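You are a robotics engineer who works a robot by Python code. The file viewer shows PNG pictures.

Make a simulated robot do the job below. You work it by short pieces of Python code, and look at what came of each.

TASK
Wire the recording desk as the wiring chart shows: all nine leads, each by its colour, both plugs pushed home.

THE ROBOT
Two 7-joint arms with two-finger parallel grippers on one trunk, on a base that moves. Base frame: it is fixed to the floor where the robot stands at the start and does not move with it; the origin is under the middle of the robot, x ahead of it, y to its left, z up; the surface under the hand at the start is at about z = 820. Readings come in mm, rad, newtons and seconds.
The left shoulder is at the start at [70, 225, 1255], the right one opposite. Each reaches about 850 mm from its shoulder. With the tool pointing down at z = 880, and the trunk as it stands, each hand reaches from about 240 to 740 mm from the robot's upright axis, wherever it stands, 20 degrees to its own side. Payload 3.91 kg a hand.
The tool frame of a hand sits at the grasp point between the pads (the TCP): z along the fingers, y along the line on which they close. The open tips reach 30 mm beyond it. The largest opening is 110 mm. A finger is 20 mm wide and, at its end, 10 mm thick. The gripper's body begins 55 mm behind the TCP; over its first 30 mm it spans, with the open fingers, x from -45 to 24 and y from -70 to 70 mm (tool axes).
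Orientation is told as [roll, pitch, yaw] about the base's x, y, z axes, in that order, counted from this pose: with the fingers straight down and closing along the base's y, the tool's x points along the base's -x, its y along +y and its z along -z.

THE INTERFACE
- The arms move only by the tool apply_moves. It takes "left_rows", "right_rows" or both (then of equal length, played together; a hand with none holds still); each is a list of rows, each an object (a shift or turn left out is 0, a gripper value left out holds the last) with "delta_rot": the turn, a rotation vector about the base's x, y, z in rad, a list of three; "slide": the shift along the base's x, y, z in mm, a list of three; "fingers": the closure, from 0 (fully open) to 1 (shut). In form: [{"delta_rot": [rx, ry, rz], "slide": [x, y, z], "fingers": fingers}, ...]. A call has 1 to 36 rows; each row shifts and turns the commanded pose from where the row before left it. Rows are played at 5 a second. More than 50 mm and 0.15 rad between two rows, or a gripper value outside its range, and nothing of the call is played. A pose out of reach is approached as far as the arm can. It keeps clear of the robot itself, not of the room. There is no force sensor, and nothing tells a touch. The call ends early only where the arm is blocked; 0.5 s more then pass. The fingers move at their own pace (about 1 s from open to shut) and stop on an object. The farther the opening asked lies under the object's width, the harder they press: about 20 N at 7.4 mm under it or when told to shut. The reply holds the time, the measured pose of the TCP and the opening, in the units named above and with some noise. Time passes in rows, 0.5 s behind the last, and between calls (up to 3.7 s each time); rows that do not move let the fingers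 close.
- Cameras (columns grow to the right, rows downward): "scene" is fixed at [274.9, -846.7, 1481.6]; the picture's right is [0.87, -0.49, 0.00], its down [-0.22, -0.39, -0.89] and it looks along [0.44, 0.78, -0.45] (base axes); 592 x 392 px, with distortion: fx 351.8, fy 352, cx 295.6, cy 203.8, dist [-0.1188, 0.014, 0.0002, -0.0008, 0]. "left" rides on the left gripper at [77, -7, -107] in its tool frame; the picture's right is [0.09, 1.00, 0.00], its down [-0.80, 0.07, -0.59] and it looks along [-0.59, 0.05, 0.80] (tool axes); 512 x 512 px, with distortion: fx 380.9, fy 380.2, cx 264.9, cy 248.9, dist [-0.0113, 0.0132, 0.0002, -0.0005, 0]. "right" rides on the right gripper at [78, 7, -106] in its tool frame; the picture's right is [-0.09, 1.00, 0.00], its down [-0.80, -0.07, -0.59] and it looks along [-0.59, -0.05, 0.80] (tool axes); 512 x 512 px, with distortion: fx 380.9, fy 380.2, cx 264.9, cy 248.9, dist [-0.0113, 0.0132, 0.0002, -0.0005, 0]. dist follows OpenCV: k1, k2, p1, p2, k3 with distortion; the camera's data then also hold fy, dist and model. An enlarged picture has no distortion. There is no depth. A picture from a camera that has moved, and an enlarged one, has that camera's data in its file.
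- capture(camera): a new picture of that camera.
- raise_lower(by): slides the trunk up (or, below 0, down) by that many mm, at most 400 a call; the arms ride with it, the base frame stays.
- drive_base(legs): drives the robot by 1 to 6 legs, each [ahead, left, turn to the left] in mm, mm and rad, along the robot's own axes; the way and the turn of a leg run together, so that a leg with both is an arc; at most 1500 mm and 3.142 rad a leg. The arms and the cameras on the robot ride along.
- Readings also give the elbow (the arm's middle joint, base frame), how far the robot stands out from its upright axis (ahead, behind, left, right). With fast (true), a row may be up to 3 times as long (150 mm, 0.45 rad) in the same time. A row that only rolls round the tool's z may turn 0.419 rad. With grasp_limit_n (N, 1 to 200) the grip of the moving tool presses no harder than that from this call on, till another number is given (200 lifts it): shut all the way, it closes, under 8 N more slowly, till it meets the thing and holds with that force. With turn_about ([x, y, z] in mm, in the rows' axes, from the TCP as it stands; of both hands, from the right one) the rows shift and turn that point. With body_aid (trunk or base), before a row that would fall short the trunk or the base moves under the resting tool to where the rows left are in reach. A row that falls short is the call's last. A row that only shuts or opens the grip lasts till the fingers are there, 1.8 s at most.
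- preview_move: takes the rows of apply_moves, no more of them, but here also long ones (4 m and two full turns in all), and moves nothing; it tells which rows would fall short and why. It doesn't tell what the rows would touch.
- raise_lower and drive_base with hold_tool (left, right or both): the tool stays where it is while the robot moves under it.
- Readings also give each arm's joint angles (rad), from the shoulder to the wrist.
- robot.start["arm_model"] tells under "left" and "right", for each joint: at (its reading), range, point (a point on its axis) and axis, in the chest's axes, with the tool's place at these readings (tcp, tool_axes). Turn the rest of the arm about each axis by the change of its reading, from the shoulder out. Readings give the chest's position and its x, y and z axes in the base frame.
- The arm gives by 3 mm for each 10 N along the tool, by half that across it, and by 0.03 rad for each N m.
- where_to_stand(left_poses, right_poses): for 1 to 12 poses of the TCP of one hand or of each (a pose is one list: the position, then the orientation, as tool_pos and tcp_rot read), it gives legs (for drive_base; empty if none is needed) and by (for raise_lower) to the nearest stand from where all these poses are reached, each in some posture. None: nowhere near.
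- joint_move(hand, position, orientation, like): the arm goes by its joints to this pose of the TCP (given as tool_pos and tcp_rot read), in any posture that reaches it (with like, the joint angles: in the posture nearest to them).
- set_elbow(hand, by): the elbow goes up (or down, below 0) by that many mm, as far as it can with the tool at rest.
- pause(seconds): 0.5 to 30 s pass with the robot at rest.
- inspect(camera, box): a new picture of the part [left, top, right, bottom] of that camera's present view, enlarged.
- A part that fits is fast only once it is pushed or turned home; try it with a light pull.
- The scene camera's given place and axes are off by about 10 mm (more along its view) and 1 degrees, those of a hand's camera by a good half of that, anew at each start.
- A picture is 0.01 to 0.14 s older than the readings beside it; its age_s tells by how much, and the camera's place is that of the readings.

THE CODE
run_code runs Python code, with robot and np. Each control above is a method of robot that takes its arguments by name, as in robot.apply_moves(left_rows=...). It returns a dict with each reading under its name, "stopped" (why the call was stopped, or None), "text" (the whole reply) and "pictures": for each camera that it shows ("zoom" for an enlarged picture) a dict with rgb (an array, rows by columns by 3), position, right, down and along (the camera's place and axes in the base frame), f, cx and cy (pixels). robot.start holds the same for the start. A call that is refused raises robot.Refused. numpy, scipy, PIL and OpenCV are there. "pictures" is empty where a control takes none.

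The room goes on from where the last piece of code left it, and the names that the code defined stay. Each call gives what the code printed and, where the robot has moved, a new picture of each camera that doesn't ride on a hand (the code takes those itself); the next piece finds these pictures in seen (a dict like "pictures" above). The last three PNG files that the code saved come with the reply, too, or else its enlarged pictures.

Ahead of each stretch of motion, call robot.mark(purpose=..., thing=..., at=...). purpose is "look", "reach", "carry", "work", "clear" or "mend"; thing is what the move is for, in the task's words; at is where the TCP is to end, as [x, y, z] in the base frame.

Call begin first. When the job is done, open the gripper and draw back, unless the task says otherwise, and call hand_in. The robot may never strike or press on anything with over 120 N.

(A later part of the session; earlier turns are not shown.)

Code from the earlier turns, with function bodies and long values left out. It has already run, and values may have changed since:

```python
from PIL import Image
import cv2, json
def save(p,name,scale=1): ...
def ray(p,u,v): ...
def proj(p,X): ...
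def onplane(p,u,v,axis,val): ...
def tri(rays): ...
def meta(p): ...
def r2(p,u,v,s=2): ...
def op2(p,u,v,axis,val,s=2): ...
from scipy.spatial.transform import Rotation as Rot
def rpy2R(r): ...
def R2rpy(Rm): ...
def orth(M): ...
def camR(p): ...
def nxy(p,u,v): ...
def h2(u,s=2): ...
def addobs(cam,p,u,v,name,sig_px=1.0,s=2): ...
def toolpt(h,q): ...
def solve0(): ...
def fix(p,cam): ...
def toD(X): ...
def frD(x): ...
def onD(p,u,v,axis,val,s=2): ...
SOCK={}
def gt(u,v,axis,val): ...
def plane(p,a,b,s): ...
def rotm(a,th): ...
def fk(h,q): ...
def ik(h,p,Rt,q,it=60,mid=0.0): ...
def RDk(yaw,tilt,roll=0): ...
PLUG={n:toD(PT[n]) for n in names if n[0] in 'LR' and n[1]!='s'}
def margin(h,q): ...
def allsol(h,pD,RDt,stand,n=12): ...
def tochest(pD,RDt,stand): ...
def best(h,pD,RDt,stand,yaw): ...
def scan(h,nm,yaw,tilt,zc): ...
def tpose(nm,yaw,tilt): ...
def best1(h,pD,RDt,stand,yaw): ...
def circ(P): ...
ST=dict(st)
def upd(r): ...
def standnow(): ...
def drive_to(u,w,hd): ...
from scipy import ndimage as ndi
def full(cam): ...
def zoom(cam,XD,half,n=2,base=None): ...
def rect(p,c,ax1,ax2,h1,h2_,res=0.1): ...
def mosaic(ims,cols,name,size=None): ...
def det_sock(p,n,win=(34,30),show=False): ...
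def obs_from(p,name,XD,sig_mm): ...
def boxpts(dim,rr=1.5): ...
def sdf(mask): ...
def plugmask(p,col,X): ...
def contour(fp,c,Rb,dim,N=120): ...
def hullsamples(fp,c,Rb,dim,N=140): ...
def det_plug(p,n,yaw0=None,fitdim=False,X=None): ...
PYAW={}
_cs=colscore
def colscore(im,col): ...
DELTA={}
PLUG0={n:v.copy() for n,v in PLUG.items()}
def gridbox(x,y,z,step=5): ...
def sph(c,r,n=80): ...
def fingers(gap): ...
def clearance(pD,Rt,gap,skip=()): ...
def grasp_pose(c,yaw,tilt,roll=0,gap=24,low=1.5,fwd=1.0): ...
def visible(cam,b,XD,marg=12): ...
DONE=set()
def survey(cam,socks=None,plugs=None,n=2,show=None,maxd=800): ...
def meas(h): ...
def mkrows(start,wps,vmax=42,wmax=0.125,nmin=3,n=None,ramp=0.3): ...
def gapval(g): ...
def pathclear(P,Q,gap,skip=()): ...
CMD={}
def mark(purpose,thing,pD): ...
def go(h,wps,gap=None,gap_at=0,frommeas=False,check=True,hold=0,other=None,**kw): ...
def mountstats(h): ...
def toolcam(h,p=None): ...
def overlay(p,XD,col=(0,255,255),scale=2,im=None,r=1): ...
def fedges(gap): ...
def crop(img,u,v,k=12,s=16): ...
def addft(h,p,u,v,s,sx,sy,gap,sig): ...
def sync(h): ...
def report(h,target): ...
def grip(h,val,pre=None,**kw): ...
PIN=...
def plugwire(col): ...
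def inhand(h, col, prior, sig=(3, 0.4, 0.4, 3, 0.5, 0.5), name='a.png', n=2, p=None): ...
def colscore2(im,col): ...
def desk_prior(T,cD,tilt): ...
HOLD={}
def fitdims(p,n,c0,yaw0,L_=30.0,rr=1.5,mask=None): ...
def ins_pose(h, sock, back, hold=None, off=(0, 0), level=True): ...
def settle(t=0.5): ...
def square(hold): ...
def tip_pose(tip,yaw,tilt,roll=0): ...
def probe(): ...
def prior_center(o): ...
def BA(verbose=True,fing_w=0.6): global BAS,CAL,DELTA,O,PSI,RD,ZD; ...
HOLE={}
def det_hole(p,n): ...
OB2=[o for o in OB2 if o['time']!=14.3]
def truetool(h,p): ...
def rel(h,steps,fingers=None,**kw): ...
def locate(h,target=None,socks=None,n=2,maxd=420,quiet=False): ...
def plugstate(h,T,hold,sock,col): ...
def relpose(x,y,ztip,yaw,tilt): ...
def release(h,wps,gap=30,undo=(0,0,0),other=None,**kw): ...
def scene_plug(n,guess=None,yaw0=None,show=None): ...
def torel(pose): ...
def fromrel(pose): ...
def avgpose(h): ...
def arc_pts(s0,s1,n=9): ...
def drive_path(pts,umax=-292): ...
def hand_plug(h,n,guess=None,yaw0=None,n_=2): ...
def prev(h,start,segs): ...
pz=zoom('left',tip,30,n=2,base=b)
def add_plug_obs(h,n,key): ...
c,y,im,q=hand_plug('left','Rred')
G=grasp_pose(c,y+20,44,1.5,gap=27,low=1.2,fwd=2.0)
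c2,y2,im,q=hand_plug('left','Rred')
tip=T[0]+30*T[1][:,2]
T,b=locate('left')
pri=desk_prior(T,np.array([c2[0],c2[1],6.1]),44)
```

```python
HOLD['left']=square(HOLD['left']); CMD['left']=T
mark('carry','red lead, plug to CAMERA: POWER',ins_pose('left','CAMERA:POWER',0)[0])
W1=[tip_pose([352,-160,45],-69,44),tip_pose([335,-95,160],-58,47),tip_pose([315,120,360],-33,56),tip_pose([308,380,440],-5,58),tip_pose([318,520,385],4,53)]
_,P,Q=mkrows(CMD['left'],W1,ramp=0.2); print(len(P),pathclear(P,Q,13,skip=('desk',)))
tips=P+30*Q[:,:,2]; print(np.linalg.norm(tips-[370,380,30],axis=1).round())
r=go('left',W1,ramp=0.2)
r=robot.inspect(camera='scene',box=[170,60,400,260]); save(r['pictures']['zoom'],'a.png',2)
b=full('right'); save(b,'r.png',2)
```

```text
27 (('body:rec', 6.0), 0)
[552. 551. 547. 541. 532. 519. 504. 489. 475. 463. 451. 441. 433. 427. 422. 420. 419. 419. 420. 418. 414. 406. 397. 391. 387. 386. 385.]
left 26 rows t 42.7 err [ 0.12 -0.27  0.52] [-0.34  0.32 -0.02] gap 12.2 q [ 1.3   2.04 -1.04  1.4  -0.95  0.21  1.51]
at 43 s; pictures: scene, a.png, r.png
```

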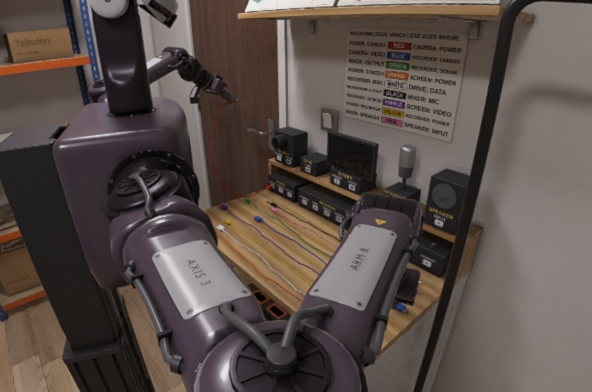

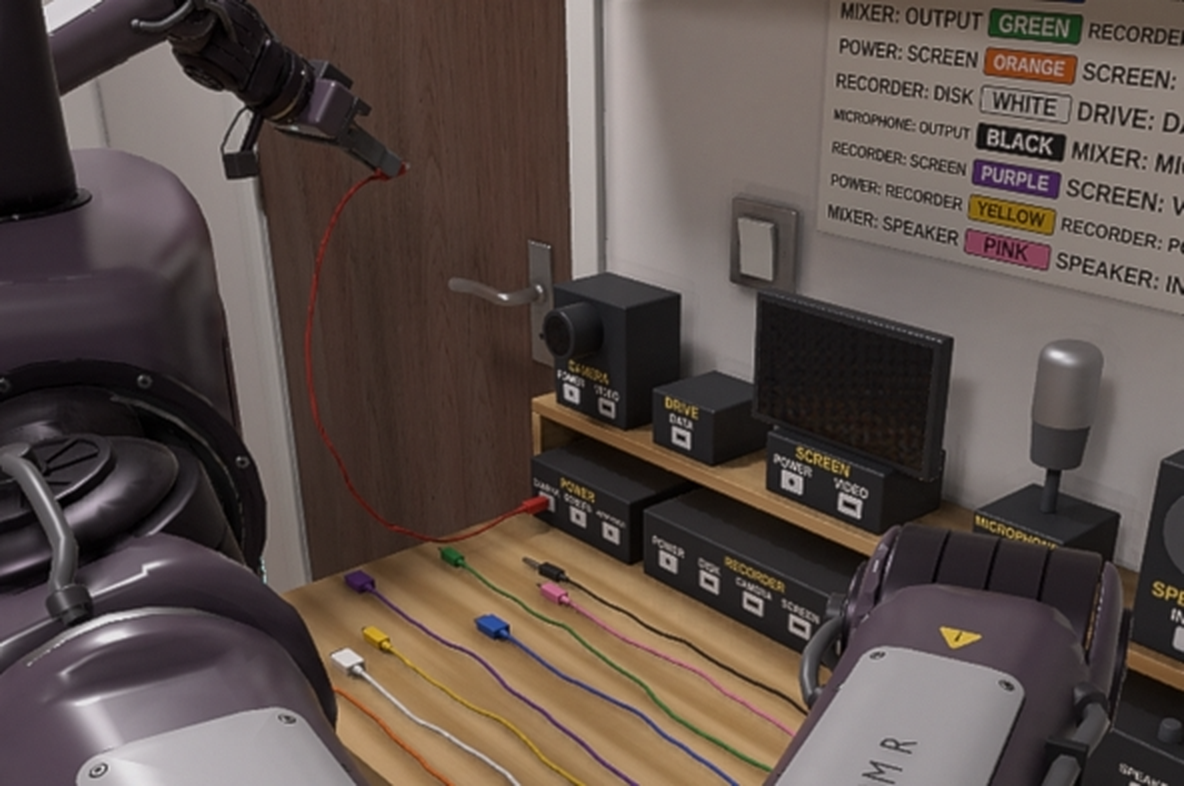

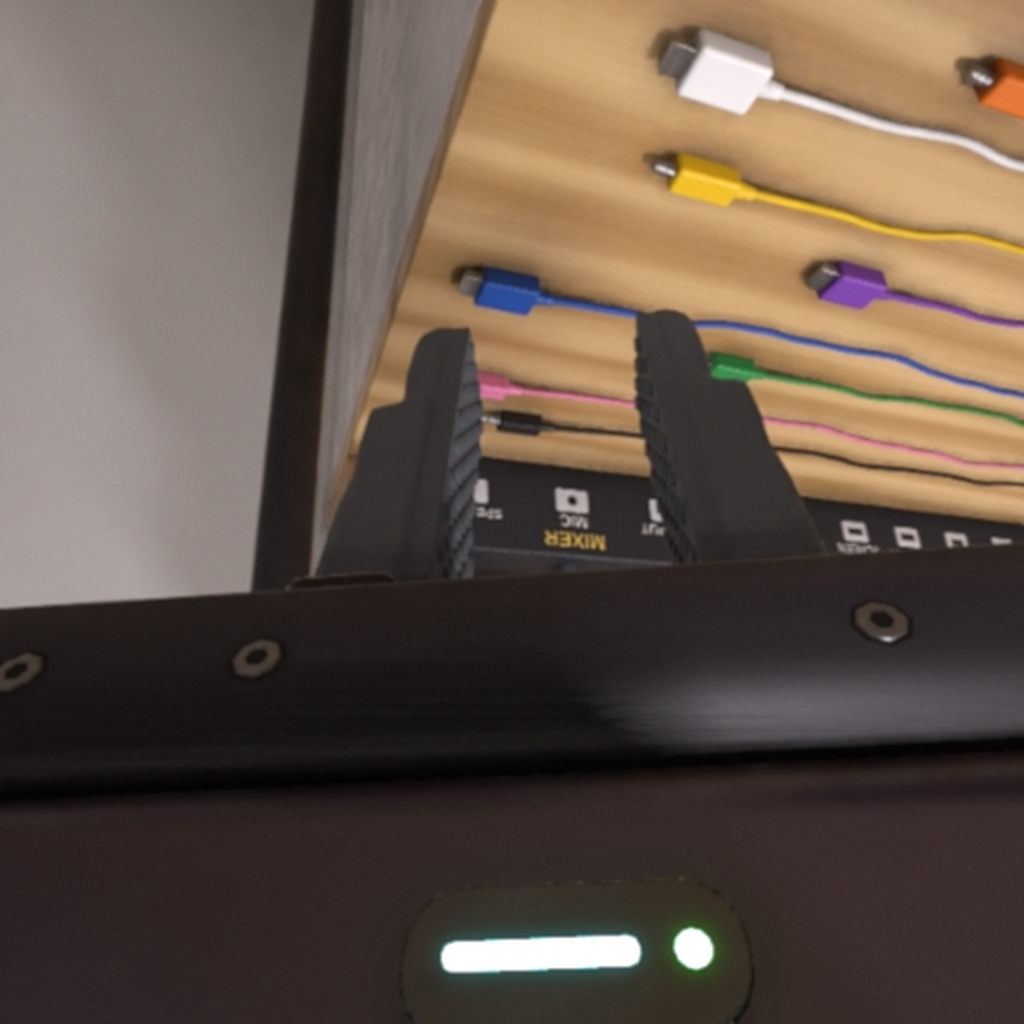

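```python
PRE=ins_pose('left','CAMERA:POWER',22)
W2=[tip_pose([340,600,290],5,49),tip_pose([365,580,185],3,45),tip_pose([385,470,158],0,44),PRE]
_,P,Q=mkrows(CMD['left'],W2,ramp=0.25); print(len(P),pathclear(P,Q,13),(P+30*Q[:,:,2]).round().tolist())
r=go('left',W2,ramp=0.25,hold=2)
r=robot.inspect(camera='scene',box=[190,110,360,250]); save(r['pictures']['zoom'],'b.png',2)
T,b=locate('left'); save(b,'l.png',2)
H2,p2=inhand('left','red',HOLD['left'],sig=(.7,.4,.7,3,2,.5))
plugstate('left',T,H2,'CAMERA:POWER','red')
```

```text
15 (('fing:lens', 20.7), 14) [[318.0, 520.0, 385.0], [319.0, 525.0, 381.0], [322.0, 539.0, 369.0], [327.0, 562.0, 349.0], [334.0, 588.0, 317.0], [343.0, 603.0, 277.0], [353.0, 603.0, 233.0], [362.0, 587.0, 194.0], [371.0, 557.0, 170.0], [379.0, 516.0, 161.0], [385.0, 471.0, 158.0], [391.0, 428.0, 156.0], [395.0, 399.0, 154.0], [397.0, 382.0, 153.0], [398.0, 376.0, 153.0]]
left 16 rows t 46.0 err [-0.73 -2.2   0.77] [-0.25  0.19  0.32] gap 12.2 q [ 1.19  1.73 -1.49  1.52 -0.52 -0.05  1.74]
locate [('CAMERA:VIDEO', [-0.2, -0.3])] [('CAMERA:POWER', None)] shift [-0.42 -0.84 -0.76] sd [0.63 0.29 0.28] true-cmd [-1.79 -2.13 -0.24]
inhand shift [-0.02 -0.04  0.06  0.97 -0.26  0.03] c [ 2.36 -0.03 32.55] med 0.1
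front [-23.89  -2.1   -0.23] pin tip [-14.89  -2.04  -0.22] yaw 0.4 pitch(up) 0.1 roll 0.7
at 46 s; pictures: scene, b.png, l.png, a.png
```

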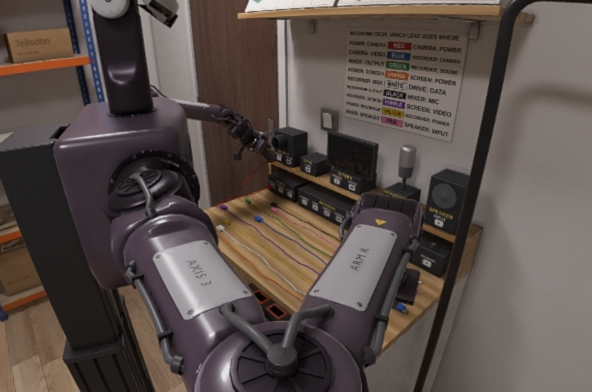

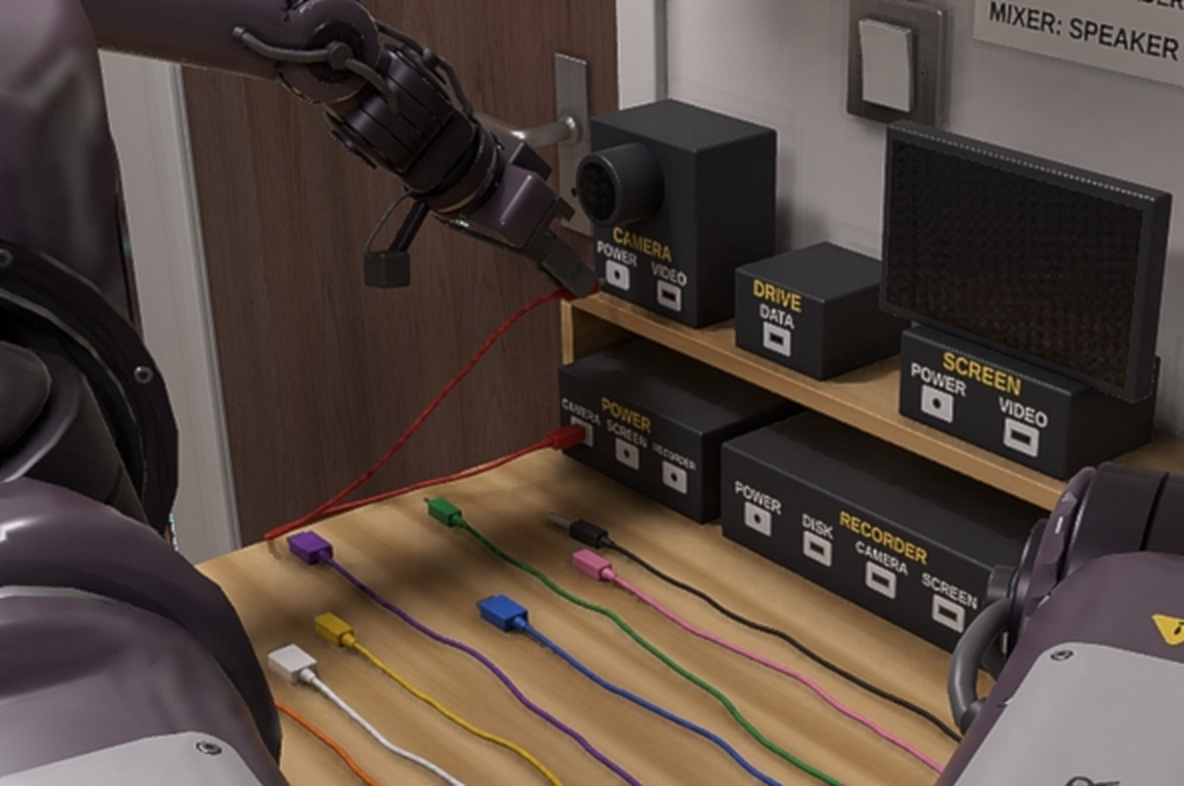

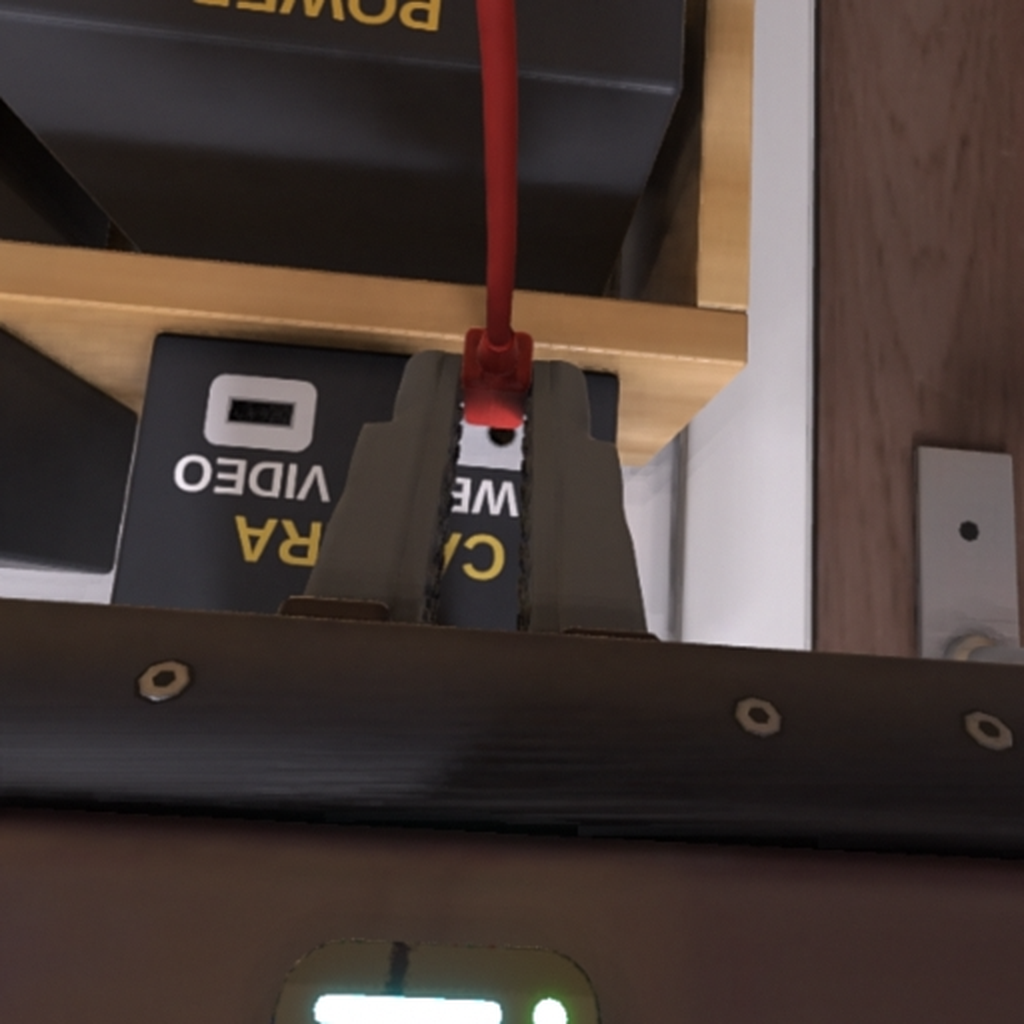

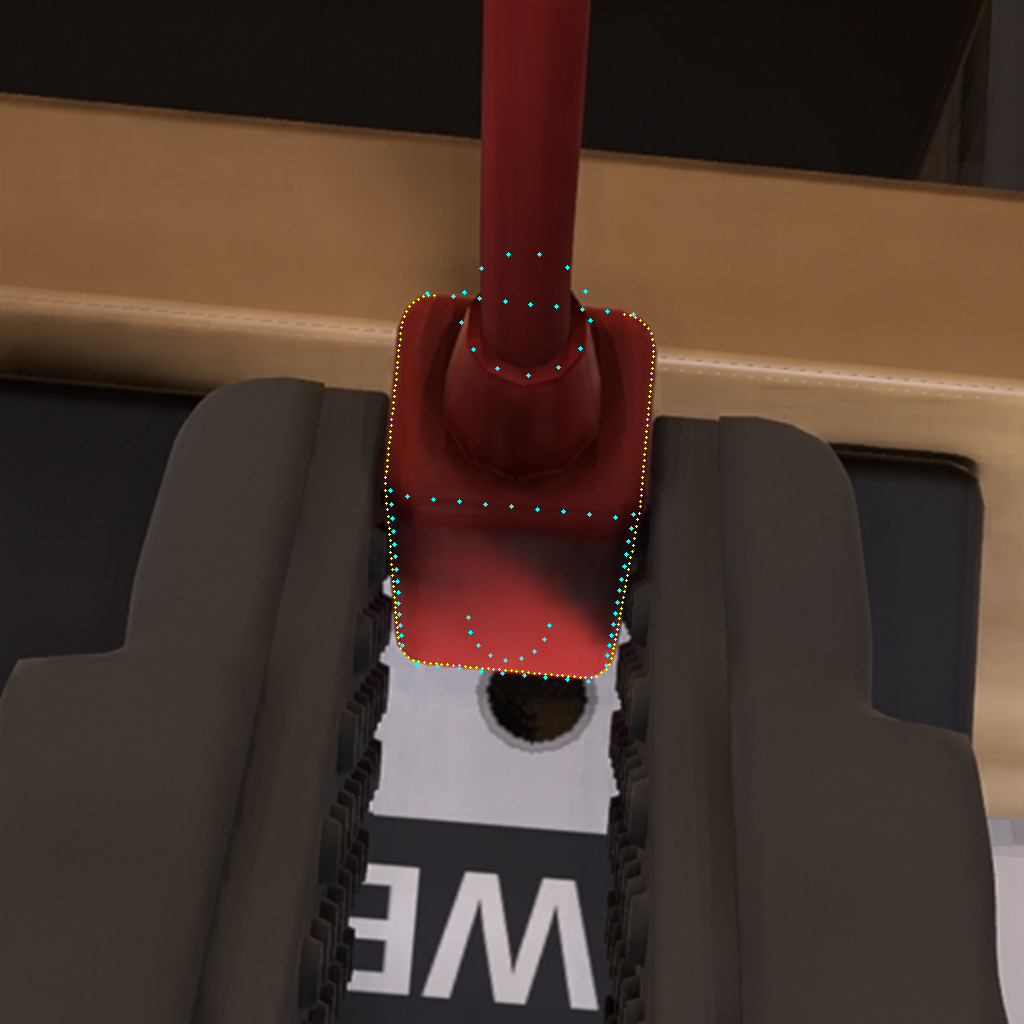

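```python
def truepic(p):
    h=p['cam']; V=DELTA[(h,p['time'])]; q=dict(p); q['position']=np.array(p['position'])+V[:3]; q['right'],q['down'],q['along']=(camR(p)@Rot.from_rotvec(V[3:]).as_matrix()).T; return q
def holewire(n,grow=0.55):
    hw,hh=np.array(HOLE[n])/2+grow; E=[]
    if hw==hh: E=[(0,hw*np.cos(a),hw*np.sin(a)) for a in np.linspace(0,2*np.pi,36)]
    else:
        for t in np.linspace(-1,1,15): E+=[(0,t*hw,hh),(0,t*hw,-hh)]
        for t in np.linspace(-1,1,7): E+=[(0,hw,t*hh),(0,-hw,t*hh)]
    for t in np.linspace(-1,1,21): E+=[(0,t*11,9.3),(0,t*11,-9.3)]
    return SOCK[n]+np.array(E)
def show_target(p,n,name='a.png'): Image.fromarray(overlay(truepic(p),holewire(n),col=(255,0,255),r=2)).save(name)
show_target(p2,'CAMERA:POWER')
print(onD(fix(truepic(p2),'left'),537,692,0,SOCK['CAMERA:POWER'][0])-SOCK['CAMERA:POWER'])
```

```text
[ 0.    0.22 -0.15]
at 46 s; pictures: a.png
```

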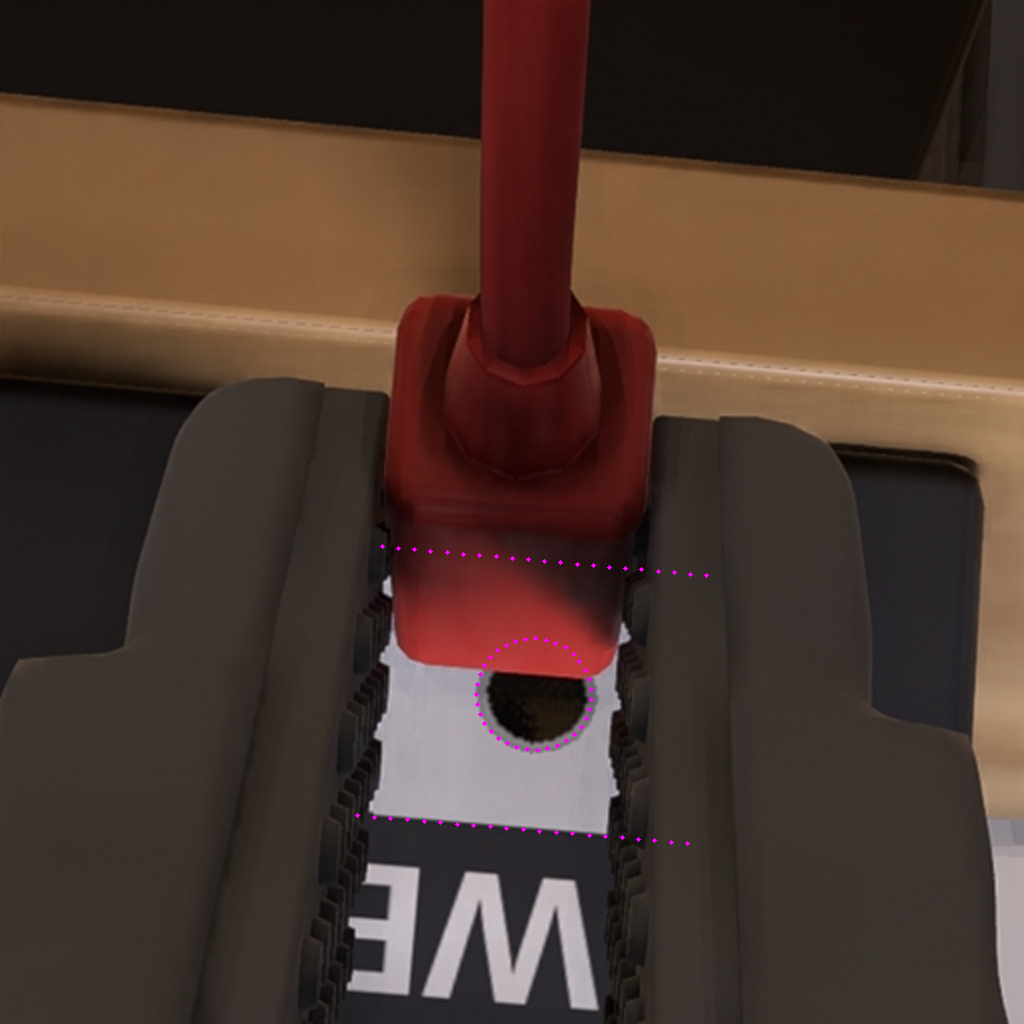

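```python
def press(h,col,sock,front,tip,over=6.5,zslope=0.25,thing=None,dzbias=0.0):
    pl=PIN[col][0]; gap=-tip[0]; cw,cz=-(tip[1]*0.7+front[1]*0.3),-(tip[2]*0.7+front[2]*0.3)+dzbias
    steps=[(gap*0.25,cw,cz),(gap*0.35,0,0),(gap*0.3,0,0),(gap*0.1+2,0,0)]
    rest=pl-2-0.5; n=int(np.ceil(rest/5.5)); steps+=[(rest/n,0,0)]*n
    steps+=[(over*0.6,0,-over*0.6*zslope),(over*0.4,0,-over*0.4*zslope),(0,0,0)]
    mark('work',thing or f'{col} lead, plug into {sock}',ins_pose(h,sock,0)[0])
    return rel(h,steps)
def check_in(h,col,sock,name='a.png',n=2):
    T,b=locate(h,n=n)
    H3,p3=inhand(h,col,HOLD[h],sig=(1.5,.4,.5,3,2,.5),name=None)
    f,t=plugstate(h,T,H3,sock,col); q=truepic(p3)
    im=overlay(q,holewire(sock)[-42:],col=(255,0,255),r=2); overlay(q,(plugwire(col)@H3[1].T+H3[0])@T[1].T+T[0],im=im,r=2)
    if name: Image.fromarray(im).save(name)
    return T,H3,f,p3
front,tip=plugstate('left',T,H2,'CAMERA:POWER','red'); front[1]-=0.2; tip[1]-=0.2
HOLD['left']=square(H2); LAG0=T[0]-CMD['left'][0]
r=press('left','red','CAMERA:POWER',front,tip)
T,H3,f,p3=check_in('left','red','CAMERA:POWER')
ps=zoom('scene',SOCK['CAMERA:POWER']-[20,0,-20],60,n=3); save(ps,'b.png',2)
```

```text
front [-23.89  -2.1   -0.23] pin tip [-14.89  -2.04  -0.22] yaw 0.4 pitch(up) 0.1 roll 0.7
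t 47.9 gap 12.2 read-cmd [-7.44 -1.39  2.98]
locate [('CAMERA:VIDEO', [-0.2, -0.3])] [('CAMERA:POWER', None)] shift [-0.46 -0.66 -0.84] sd [0.62 0.3  0.29] true-cmd [-8.11 -1.95  1.84]
inhand shift [ 0.02 -0.01  0.02  0.31  0.04  0.  ] c [ 2.32 -0.04 32.55] med 0.07
front [-0.47  0.25  0.21] pin tip [8.53 0.28 0.15] yaw 0.2 pitch(up) -0.4 roll 0.0
at 48 s; pictures: scene, a.png, b.png
```

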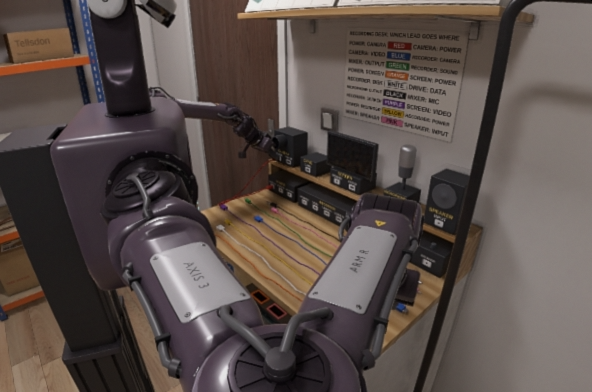

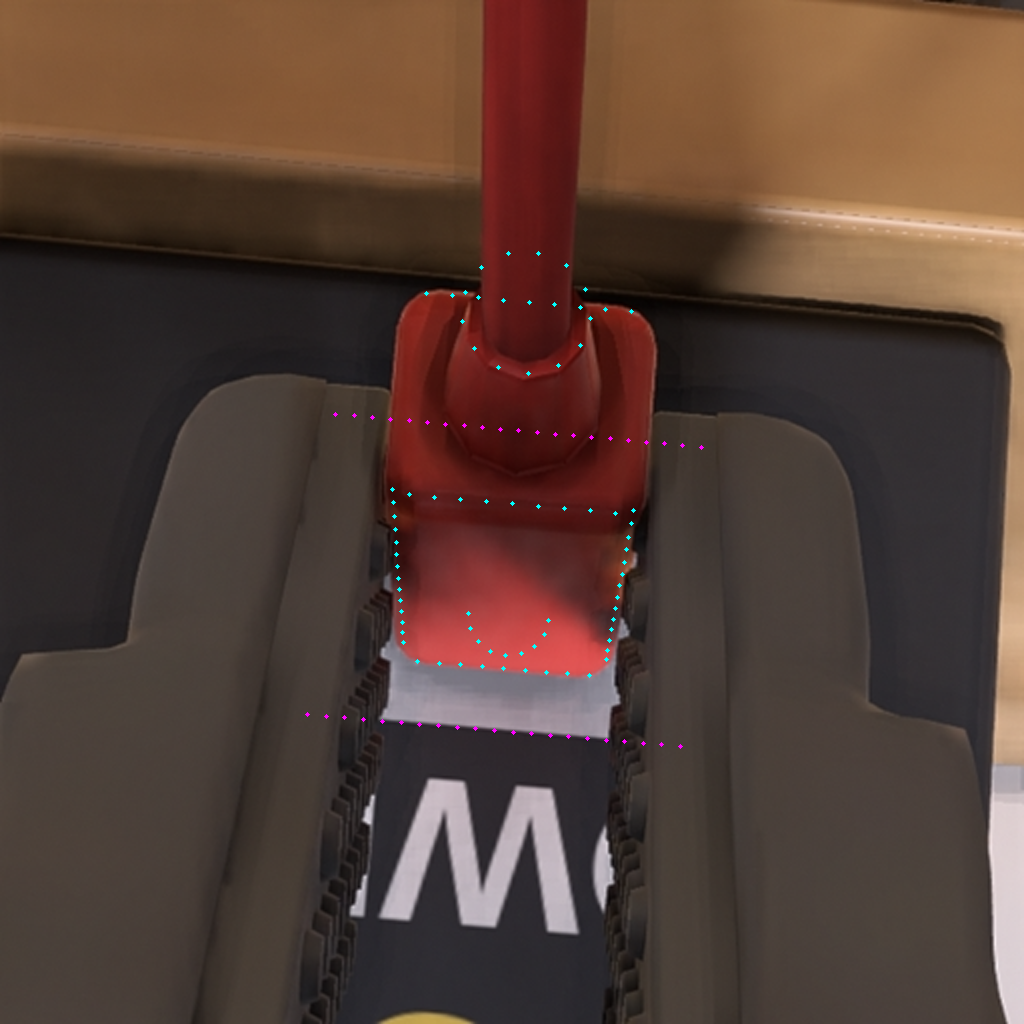

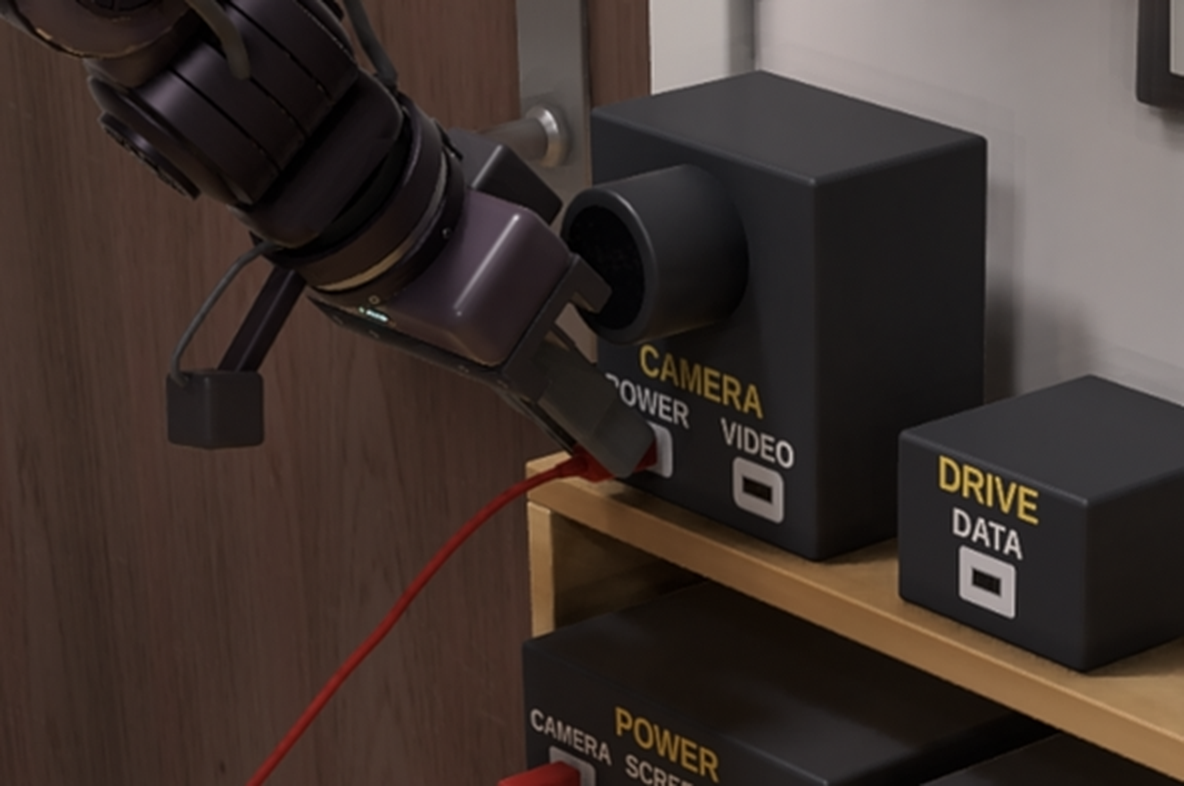

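```python
m0=meas('left')[0]
r=rel('left',[(1.5,0,-0.4),(0,0,0)])
print('reading moved',meas('left')[0]-m0)
T,H3,f2,p4=check_in('left','red','CAMERA:POWER',name=None)
print('advance',f2-f)
```

```text
t 48.4 gap 12.2 read-cmd [-8.94 -1.39  3.38]
reading moved [0. 0. 0.]
locate [('CAMERA:VIDEO', [-0.2, -0.3])] [('CAMERA:POWER', None)] shift [-0.46 -0.66 -0.82] sd [0.62 0.3  0.29] true-cmd [-9.58 -2.    2.27]
inhand shift [-0.03 -0.01  0.06  0.25  0.12 -0.03] c [ 2.34 -0.04 32.49] med 0.07
front [-0.53  0.24  0.2 ] pin tip [8.47 0.27 0.12] yaw 0.2 pitch(up) -0.5 roll -0.0
advance [-0.06 -0.01 -0.  ]
at 48 s; pictures: scene, 538_zoom.png, 540_zoom.png, 541_zoom.png
```

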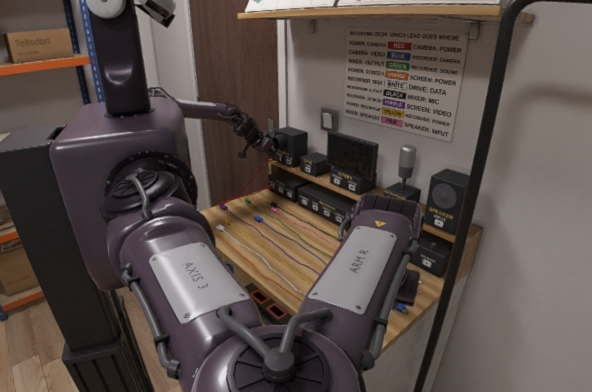

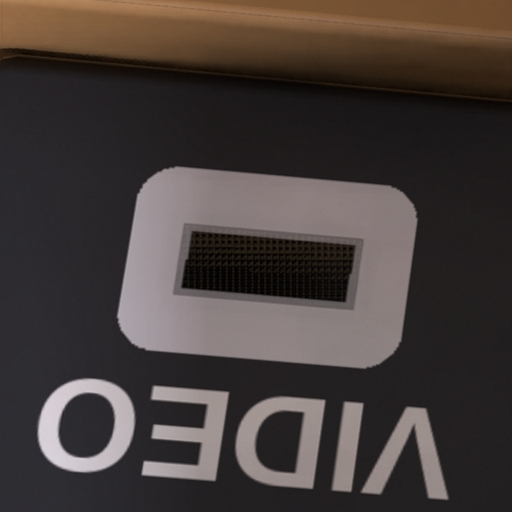

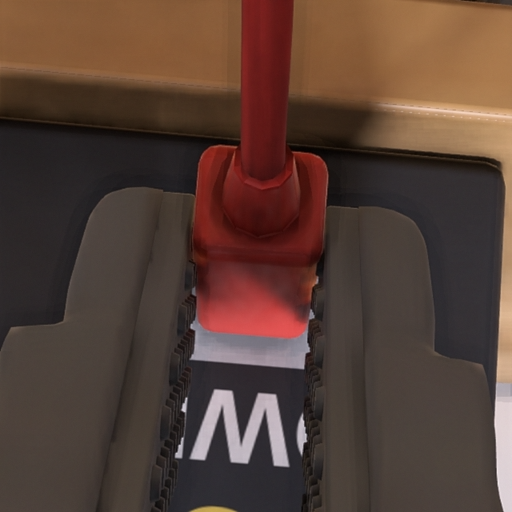

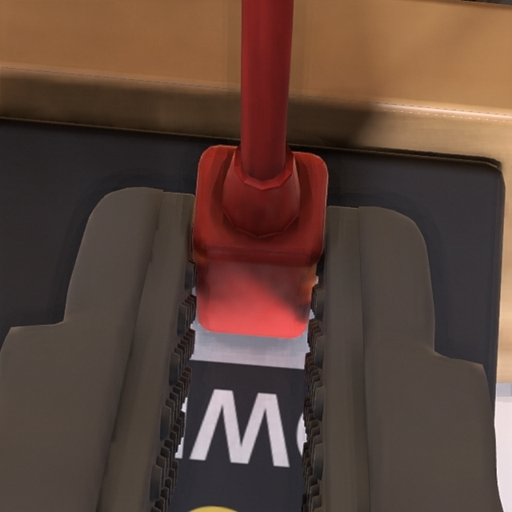

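```python
def pull(h,T,amount=2.0):
    lag=(T[0]-CMD[h][0])-LAG0; m0=meas(h)[0]
    d=np.array([lag[0]-amount,0,lag[2]*0.85+0.25*amount]); r=rel(h,[d*0.5,d*0.35,d*0.15,(0,0,0)])
    print('pull',d,'reading moved',meas(h)[0]-m0); return np.array([amount,0,-0.25*amount])
undo=pull('left',T)
T,H3,f3,p5=check_in('left','red','CAMERA:POWER',name=None); print('moved',f3-f2)
Image.fromarray(p5['rgb']).save('a.png')
```

```text
t 49.3 gap 12.2 read-cmd [ 0.61 -1.54  0.45]
pull [-9.79  0.    2.63] reading moved [-0.24 -0.15 -0.3 ]
locate [('CAMERA:VIDEO', [-0.3, -0.2])] [('CAMERA:POWER', None)] shift [-0.49 -0.99 -0.57] sd [0.62 0.3  0.28] true-cmd [-0.53 -1.89 -0.55]
inhand shift [-0.    0.01  0.03  0.29 -0.01 -0.  ] c [ 2.34 -0.02 32.52] med 0.07
front [-1.07  0.44  0.28] pin tip [7.93 0.49 0.28] yaw 0.3 pitch(up) 0.0 roll 0.0
moved [-0.53  0.2   0.07]
at 49 s; pictures: scene, a.png
```

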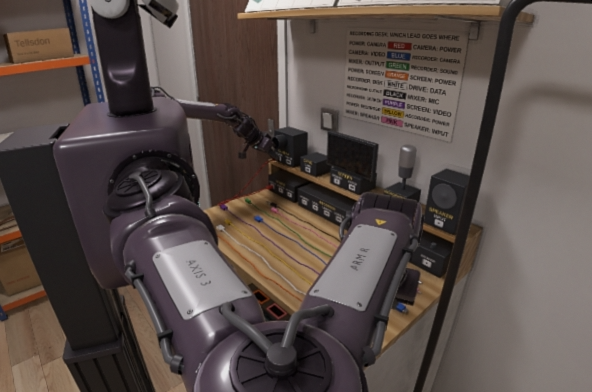

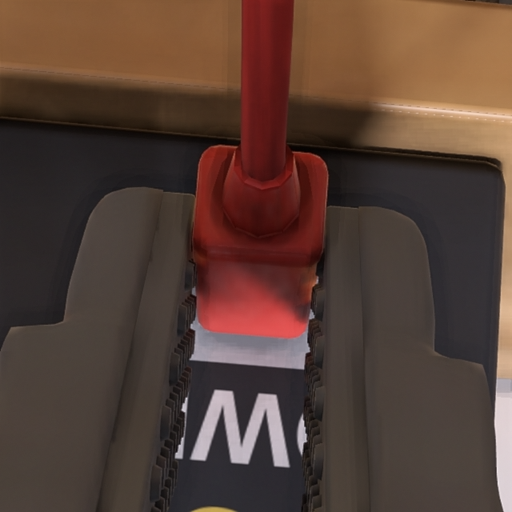

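```python
def pick_stand(h,ps,wbs,hds,zcs=(1257,),ubs=(-303,),top=5):
    out=[]
    for ub in ubs:
      for wb in wbs:
        for hd in hds:
            for zc in zcs:
                ms=[best1(h,*tpose(nm,yaw,tilt),(ub,wb,hd,zc),yaw)[0] for nm,yaw,tilt in ps]
                out.append((round(float(min(ms)),2),ub,wb,hd,zc,np.round(ms,2).tolist()))
    for o in sorted(out,key=lambda a:-a[0])[:top]: print(o)
pick_stand('left',[('Rblack',-90,30),('MIXER:MIC',0,30),('Rpink',-90,30),('MIXER:SPEAKER',0,30),('Rgreen',-93,30),('MIXER:OUTPUT',0,30)],(-250,-300,-350,-400),(-8,-14,-20,-26),top=8)
def at_stand(pose,st_next):
    # the pose to take now so that, after driving to st_next, the hand is at 'pose'
    Rb=rotm([0,0,1],np.radians(st_next[2])); return fromrel((Rb.T@(pose[0]-[st_next[0],st_next[1],0]),Rb.T@pose[1]))
```

```text
(0.53, -303, -400, -14, 1257, [0.62, 0.61, 0.67, 0.53, 0.6, 0.64])
(0.52, -303, -400, -20, 1257, [0.67, 0.58, 0.69, 0.53, 0.52, 0.55])
(0.48, -303, -350, -14, 1257, [0.59, 0.56, 0.67, 0.48, 0.57, 0.65])
(0.47, -303, -350, -20, 1257, [0.68, 0.56, 0.7, 0.47, 0.49, 0.56])
(0.46, -303, -300, -14, 1257, [0.53, 0.51, 0.68, 0.46, 0.57, 0.59])
(0.46, -303, -400, -8, 1257, [0.46, 0.6, 0.65, 0.54, 0.62, 0.68])
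(0.46, -303, -400, -26, 1257, [0.7, 0.49, 0.63, 0.54, 0.46, 0.47])
(0.43, -303, -250, -14, 1257, [0.43, 0.47, 0.6, 0.45, 0.59, 0.54])
at 49 s; pictures: none, as the robot has not moved
```

```python
DONE.add('CAMERA:POWER')
NXT=(-305,-310,-16)
RDY=at_stand(tip_pose([255,-290,115],-80,30),NXT); print(RDY[0])
C=CMD['left']
mark('clear','red lead, plug in CAMERA: POWER',RDY[0])
r=release('left',[(C[0]+[-42,0,32],C[1]),tip_pose([305,220,185],-35,38),RDY],undo=undo)
ps=zoom('scene',SOCK['CAMERA:POWER']-[20,0,60],90,n=3); save(ps,'a.png',2)
PLUG['Rblack'][2]=6
mark('reach','black lead, right plug',grasp_pose(PLUG['Rblack'],-90,30)[0])
r=drive_path([NXT])
T,b=locate('left'); save(b,'l.png',2)
```

```text
[256.5  -88.36 140.98]
clear (('fing:lens', 3.6), 0)
left 23 rows t 55.0 err [ 1.29 -0.94 -0.1 ] gap 29.9 q [ 1.3   1.03 -1.42  1.74 -1.04  0.07  1.13]
stand [-309.77 -310.34  -16.12 1255.9 ] t 57.4
left kept-avg [-4.76 -0.19 -0.24]
right kept-avg [-4.41  0.08  1.  ]
locate [('MIXER:SPEAKER', [-0.2, 0.3])] [] shift [-0.23 -0.67  0.48] sd [0.44 0.49 0.46] true-cmd [-0.25 -0.69  0.51]
at 57 s; pictures: scene, a.png, l.png
```

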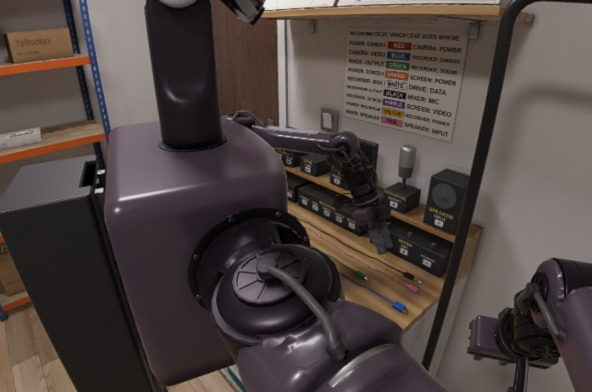

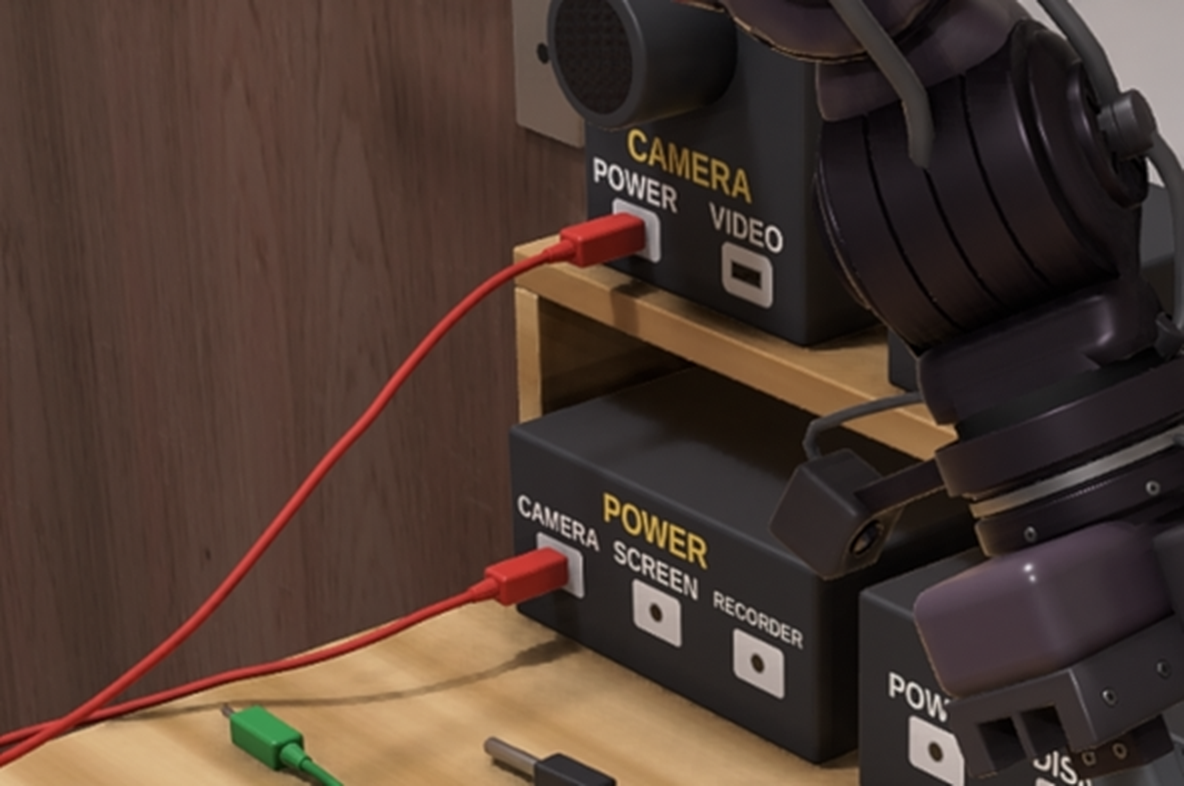

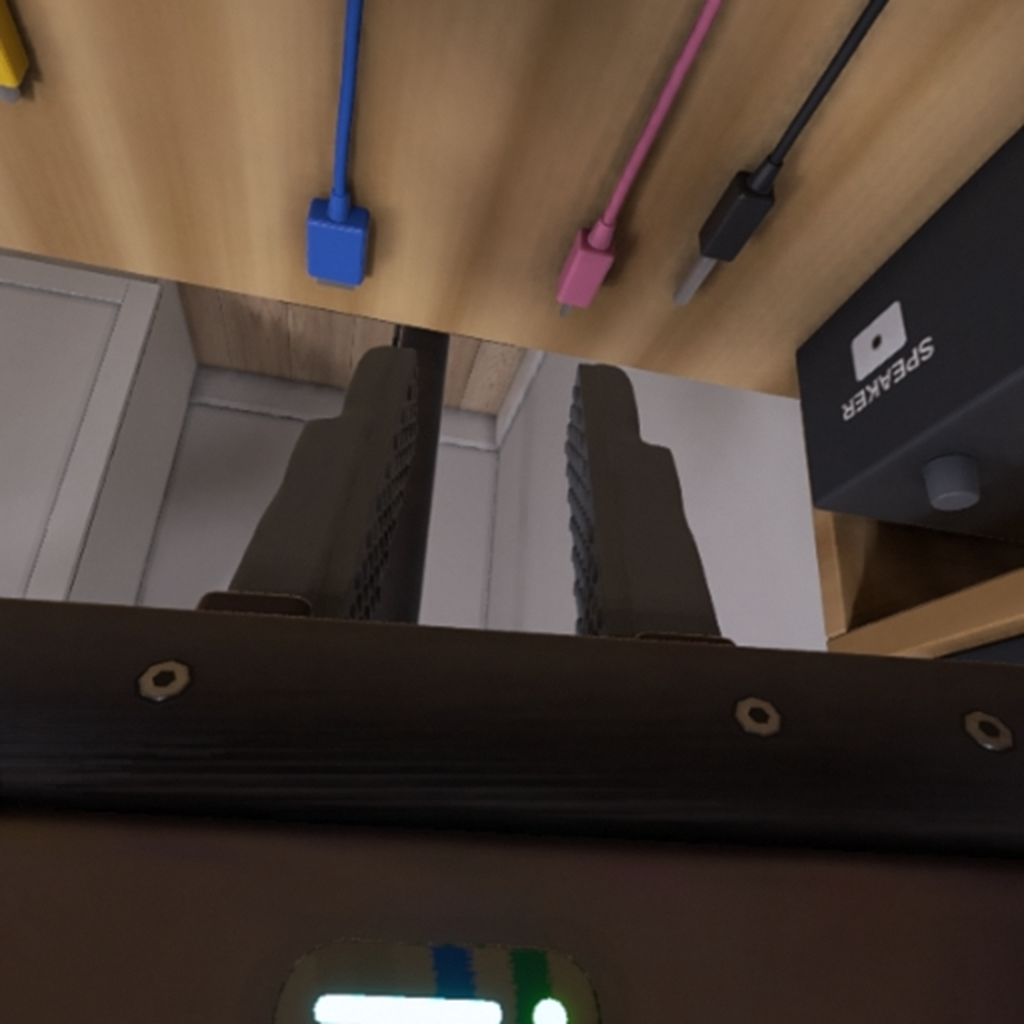

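```python
survey('left',socks=[],maxd=500)
c,y,im,q=hand_plug('left','Rblack'); PLUG['Rblack']=c; PYAW['Rblack']=y
def approach(h,n,tilt,yo=0,gap=28,up=36,via=(),fwd=None,roll=0,thing=None):
    fwd=(1.5 if tilt<35 else 2) if fwd is None else fwd
    G=grasp_pose(PLUG[n],PYAW[n]+yo,tilt,roll,gap=gap,low=1.3,fwd=fwd); print('clear at grasp',clearance(*G,gap,skip=('desk',))[:2])
    ax=np.array([np.cos(np.radians(PYAW[n]+yo)),np.sin(np.radians(PYAW[n]+yo)),0])
    pre=(G[0]+[0,0,up]-8*ax,G[1]); wps=list(via)+[pre]
    _,P,Q=mkrows(CMD[h],wps); print('path',pathclear(P,Q,gap))
    mark('reach',thing or f'{n[1:]} lead, '+('left' if n[0]=='L' else 'right')+' plug',G[0])
    go(h,wps,gap=gap if abs(gap-ST[h+'_finger_gap'])>3 else None,hold=1)
    return look_plug(h,n)
def look_plug(h,n):
    T,b=locate(h); c,y,im,q=hand_plug(h,n)
    mosaic([cv2.resize(b['rgb'],(768,768),interpolation=cv2.INTER_CUBIC),cv2.resize(im,(768,768),interpolation=cv2.INTER_CUBIC)],2,'a.png')
    return T,c,y
CMD['left']=T
T,c,y=approach('left','Rblack',30,yo=3,gap=30)
```

```text
left [('Rblue', [-0.34, 2.38], -90.4), ('Rpink', [-0.2, 2.26], -90.4)]
Rblack [ 337.39 -331.61    6.  ] was [ 337.68 -333.63    6.  ] -90.4 med 0.35
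clear at grasp [('body:mixer', 8.9), ('body:knobs', 16.5)]
path (('body:knobs', 22.0), 4)
left 5 rows t 58.6 err [-0.32 -0.98 -0.2 ] [ 0.2   0.06 -0.17] gap 29.9 q [ 1.29  0.67 -1.52  1.12 -0.99  0.24  0.77]
locate [('MIXER:MIC', [1.3, 1.4]), ('MIXER:SPEAKER', [-0.9, -1.1])] [] shift [ 0.48 -0.11 -0.11] sd [0.25 0.32 0.3 ] true-cmd [ 0.02 -1.07 -0.91]
Rblack [ 341.06 -333.29    6.  ] was [ 337.39 -331.61    6.  ] -106.7 med 1.08
at 59 s; pictures: scene, a.png
```

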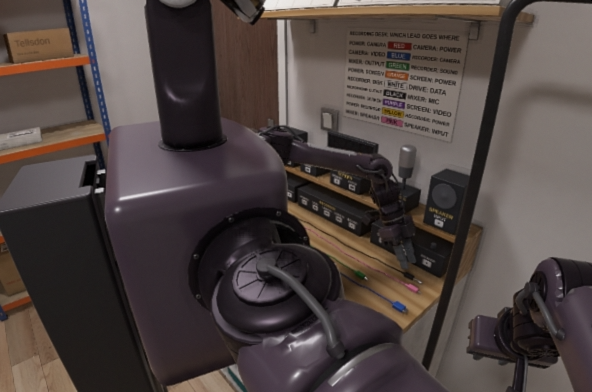

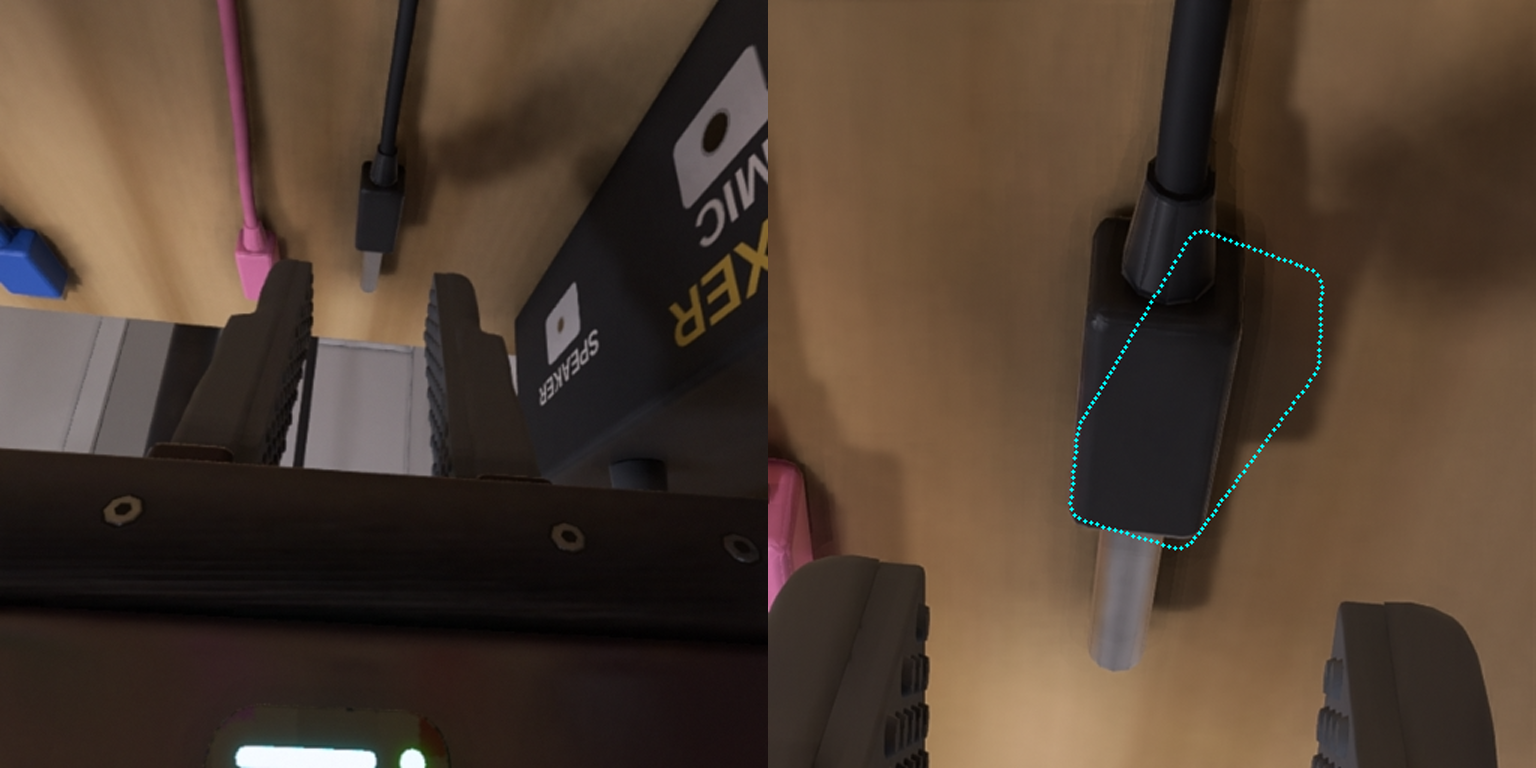

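```python
pb=zoom('left',PLUG['Rblack'],34,n=3); im=pb['rgb'].astype(float)
for nm,(x,y_) in dict(top=(1160,430),rear=(1110,270),rear2=(1225,270),boot=(1170,240),shadow=(1270,380),shadow2=(1225,190),shadow3=(1480,250),desk=(950,300),pin=(1125,600),side=(1232,380)).items():
    u,v=int((x-768)/1.5),int(y_/1.5); print(nm,im[v-1:v+2,u-1:u+2].mean((0,1)))
_cs2=_cs
def colscore(im,col):
    if col=='black':
        f=ndi.gaussian_filter(im.astype(float),(0.8,0.8,0)); r,b=f[...,0],f[...,2]
        return np.minimum(13-(r-b),80-r)
    return _cs2(im,col)
c,y,im,q=hand_plug('left','Rblack',n_=3)
mosaic([cv2.resize(im,(768,768)),cv2.resize(((colscore(q['rgb'],'black')>0)[...,None]*np.array([255,255,255])).astype(np.uint8),(768,768))],2,'a.png')
```

```text
top [32.78 31.44 34.  ]
rear [19.33 13.89 10.11]
rear2 [15.   10.    5.67]
boot [25.89 24.78 27.56]
shadow [51.67 38.11 27.78]
shadow2 [45.11 29.44 15.67]
shadow3 [60.44 42.78 29.89]
desk [101.11  74.56  52.44]
pin [105.56  99.78 103.11]
side [41.11 32.44 26.89]
Rblack [ 337.54 -332.33    6.  ] was [ 337.39 -331.61    6.  ] -89.9 med 0.08
at 59 s; pictures: a.png
```

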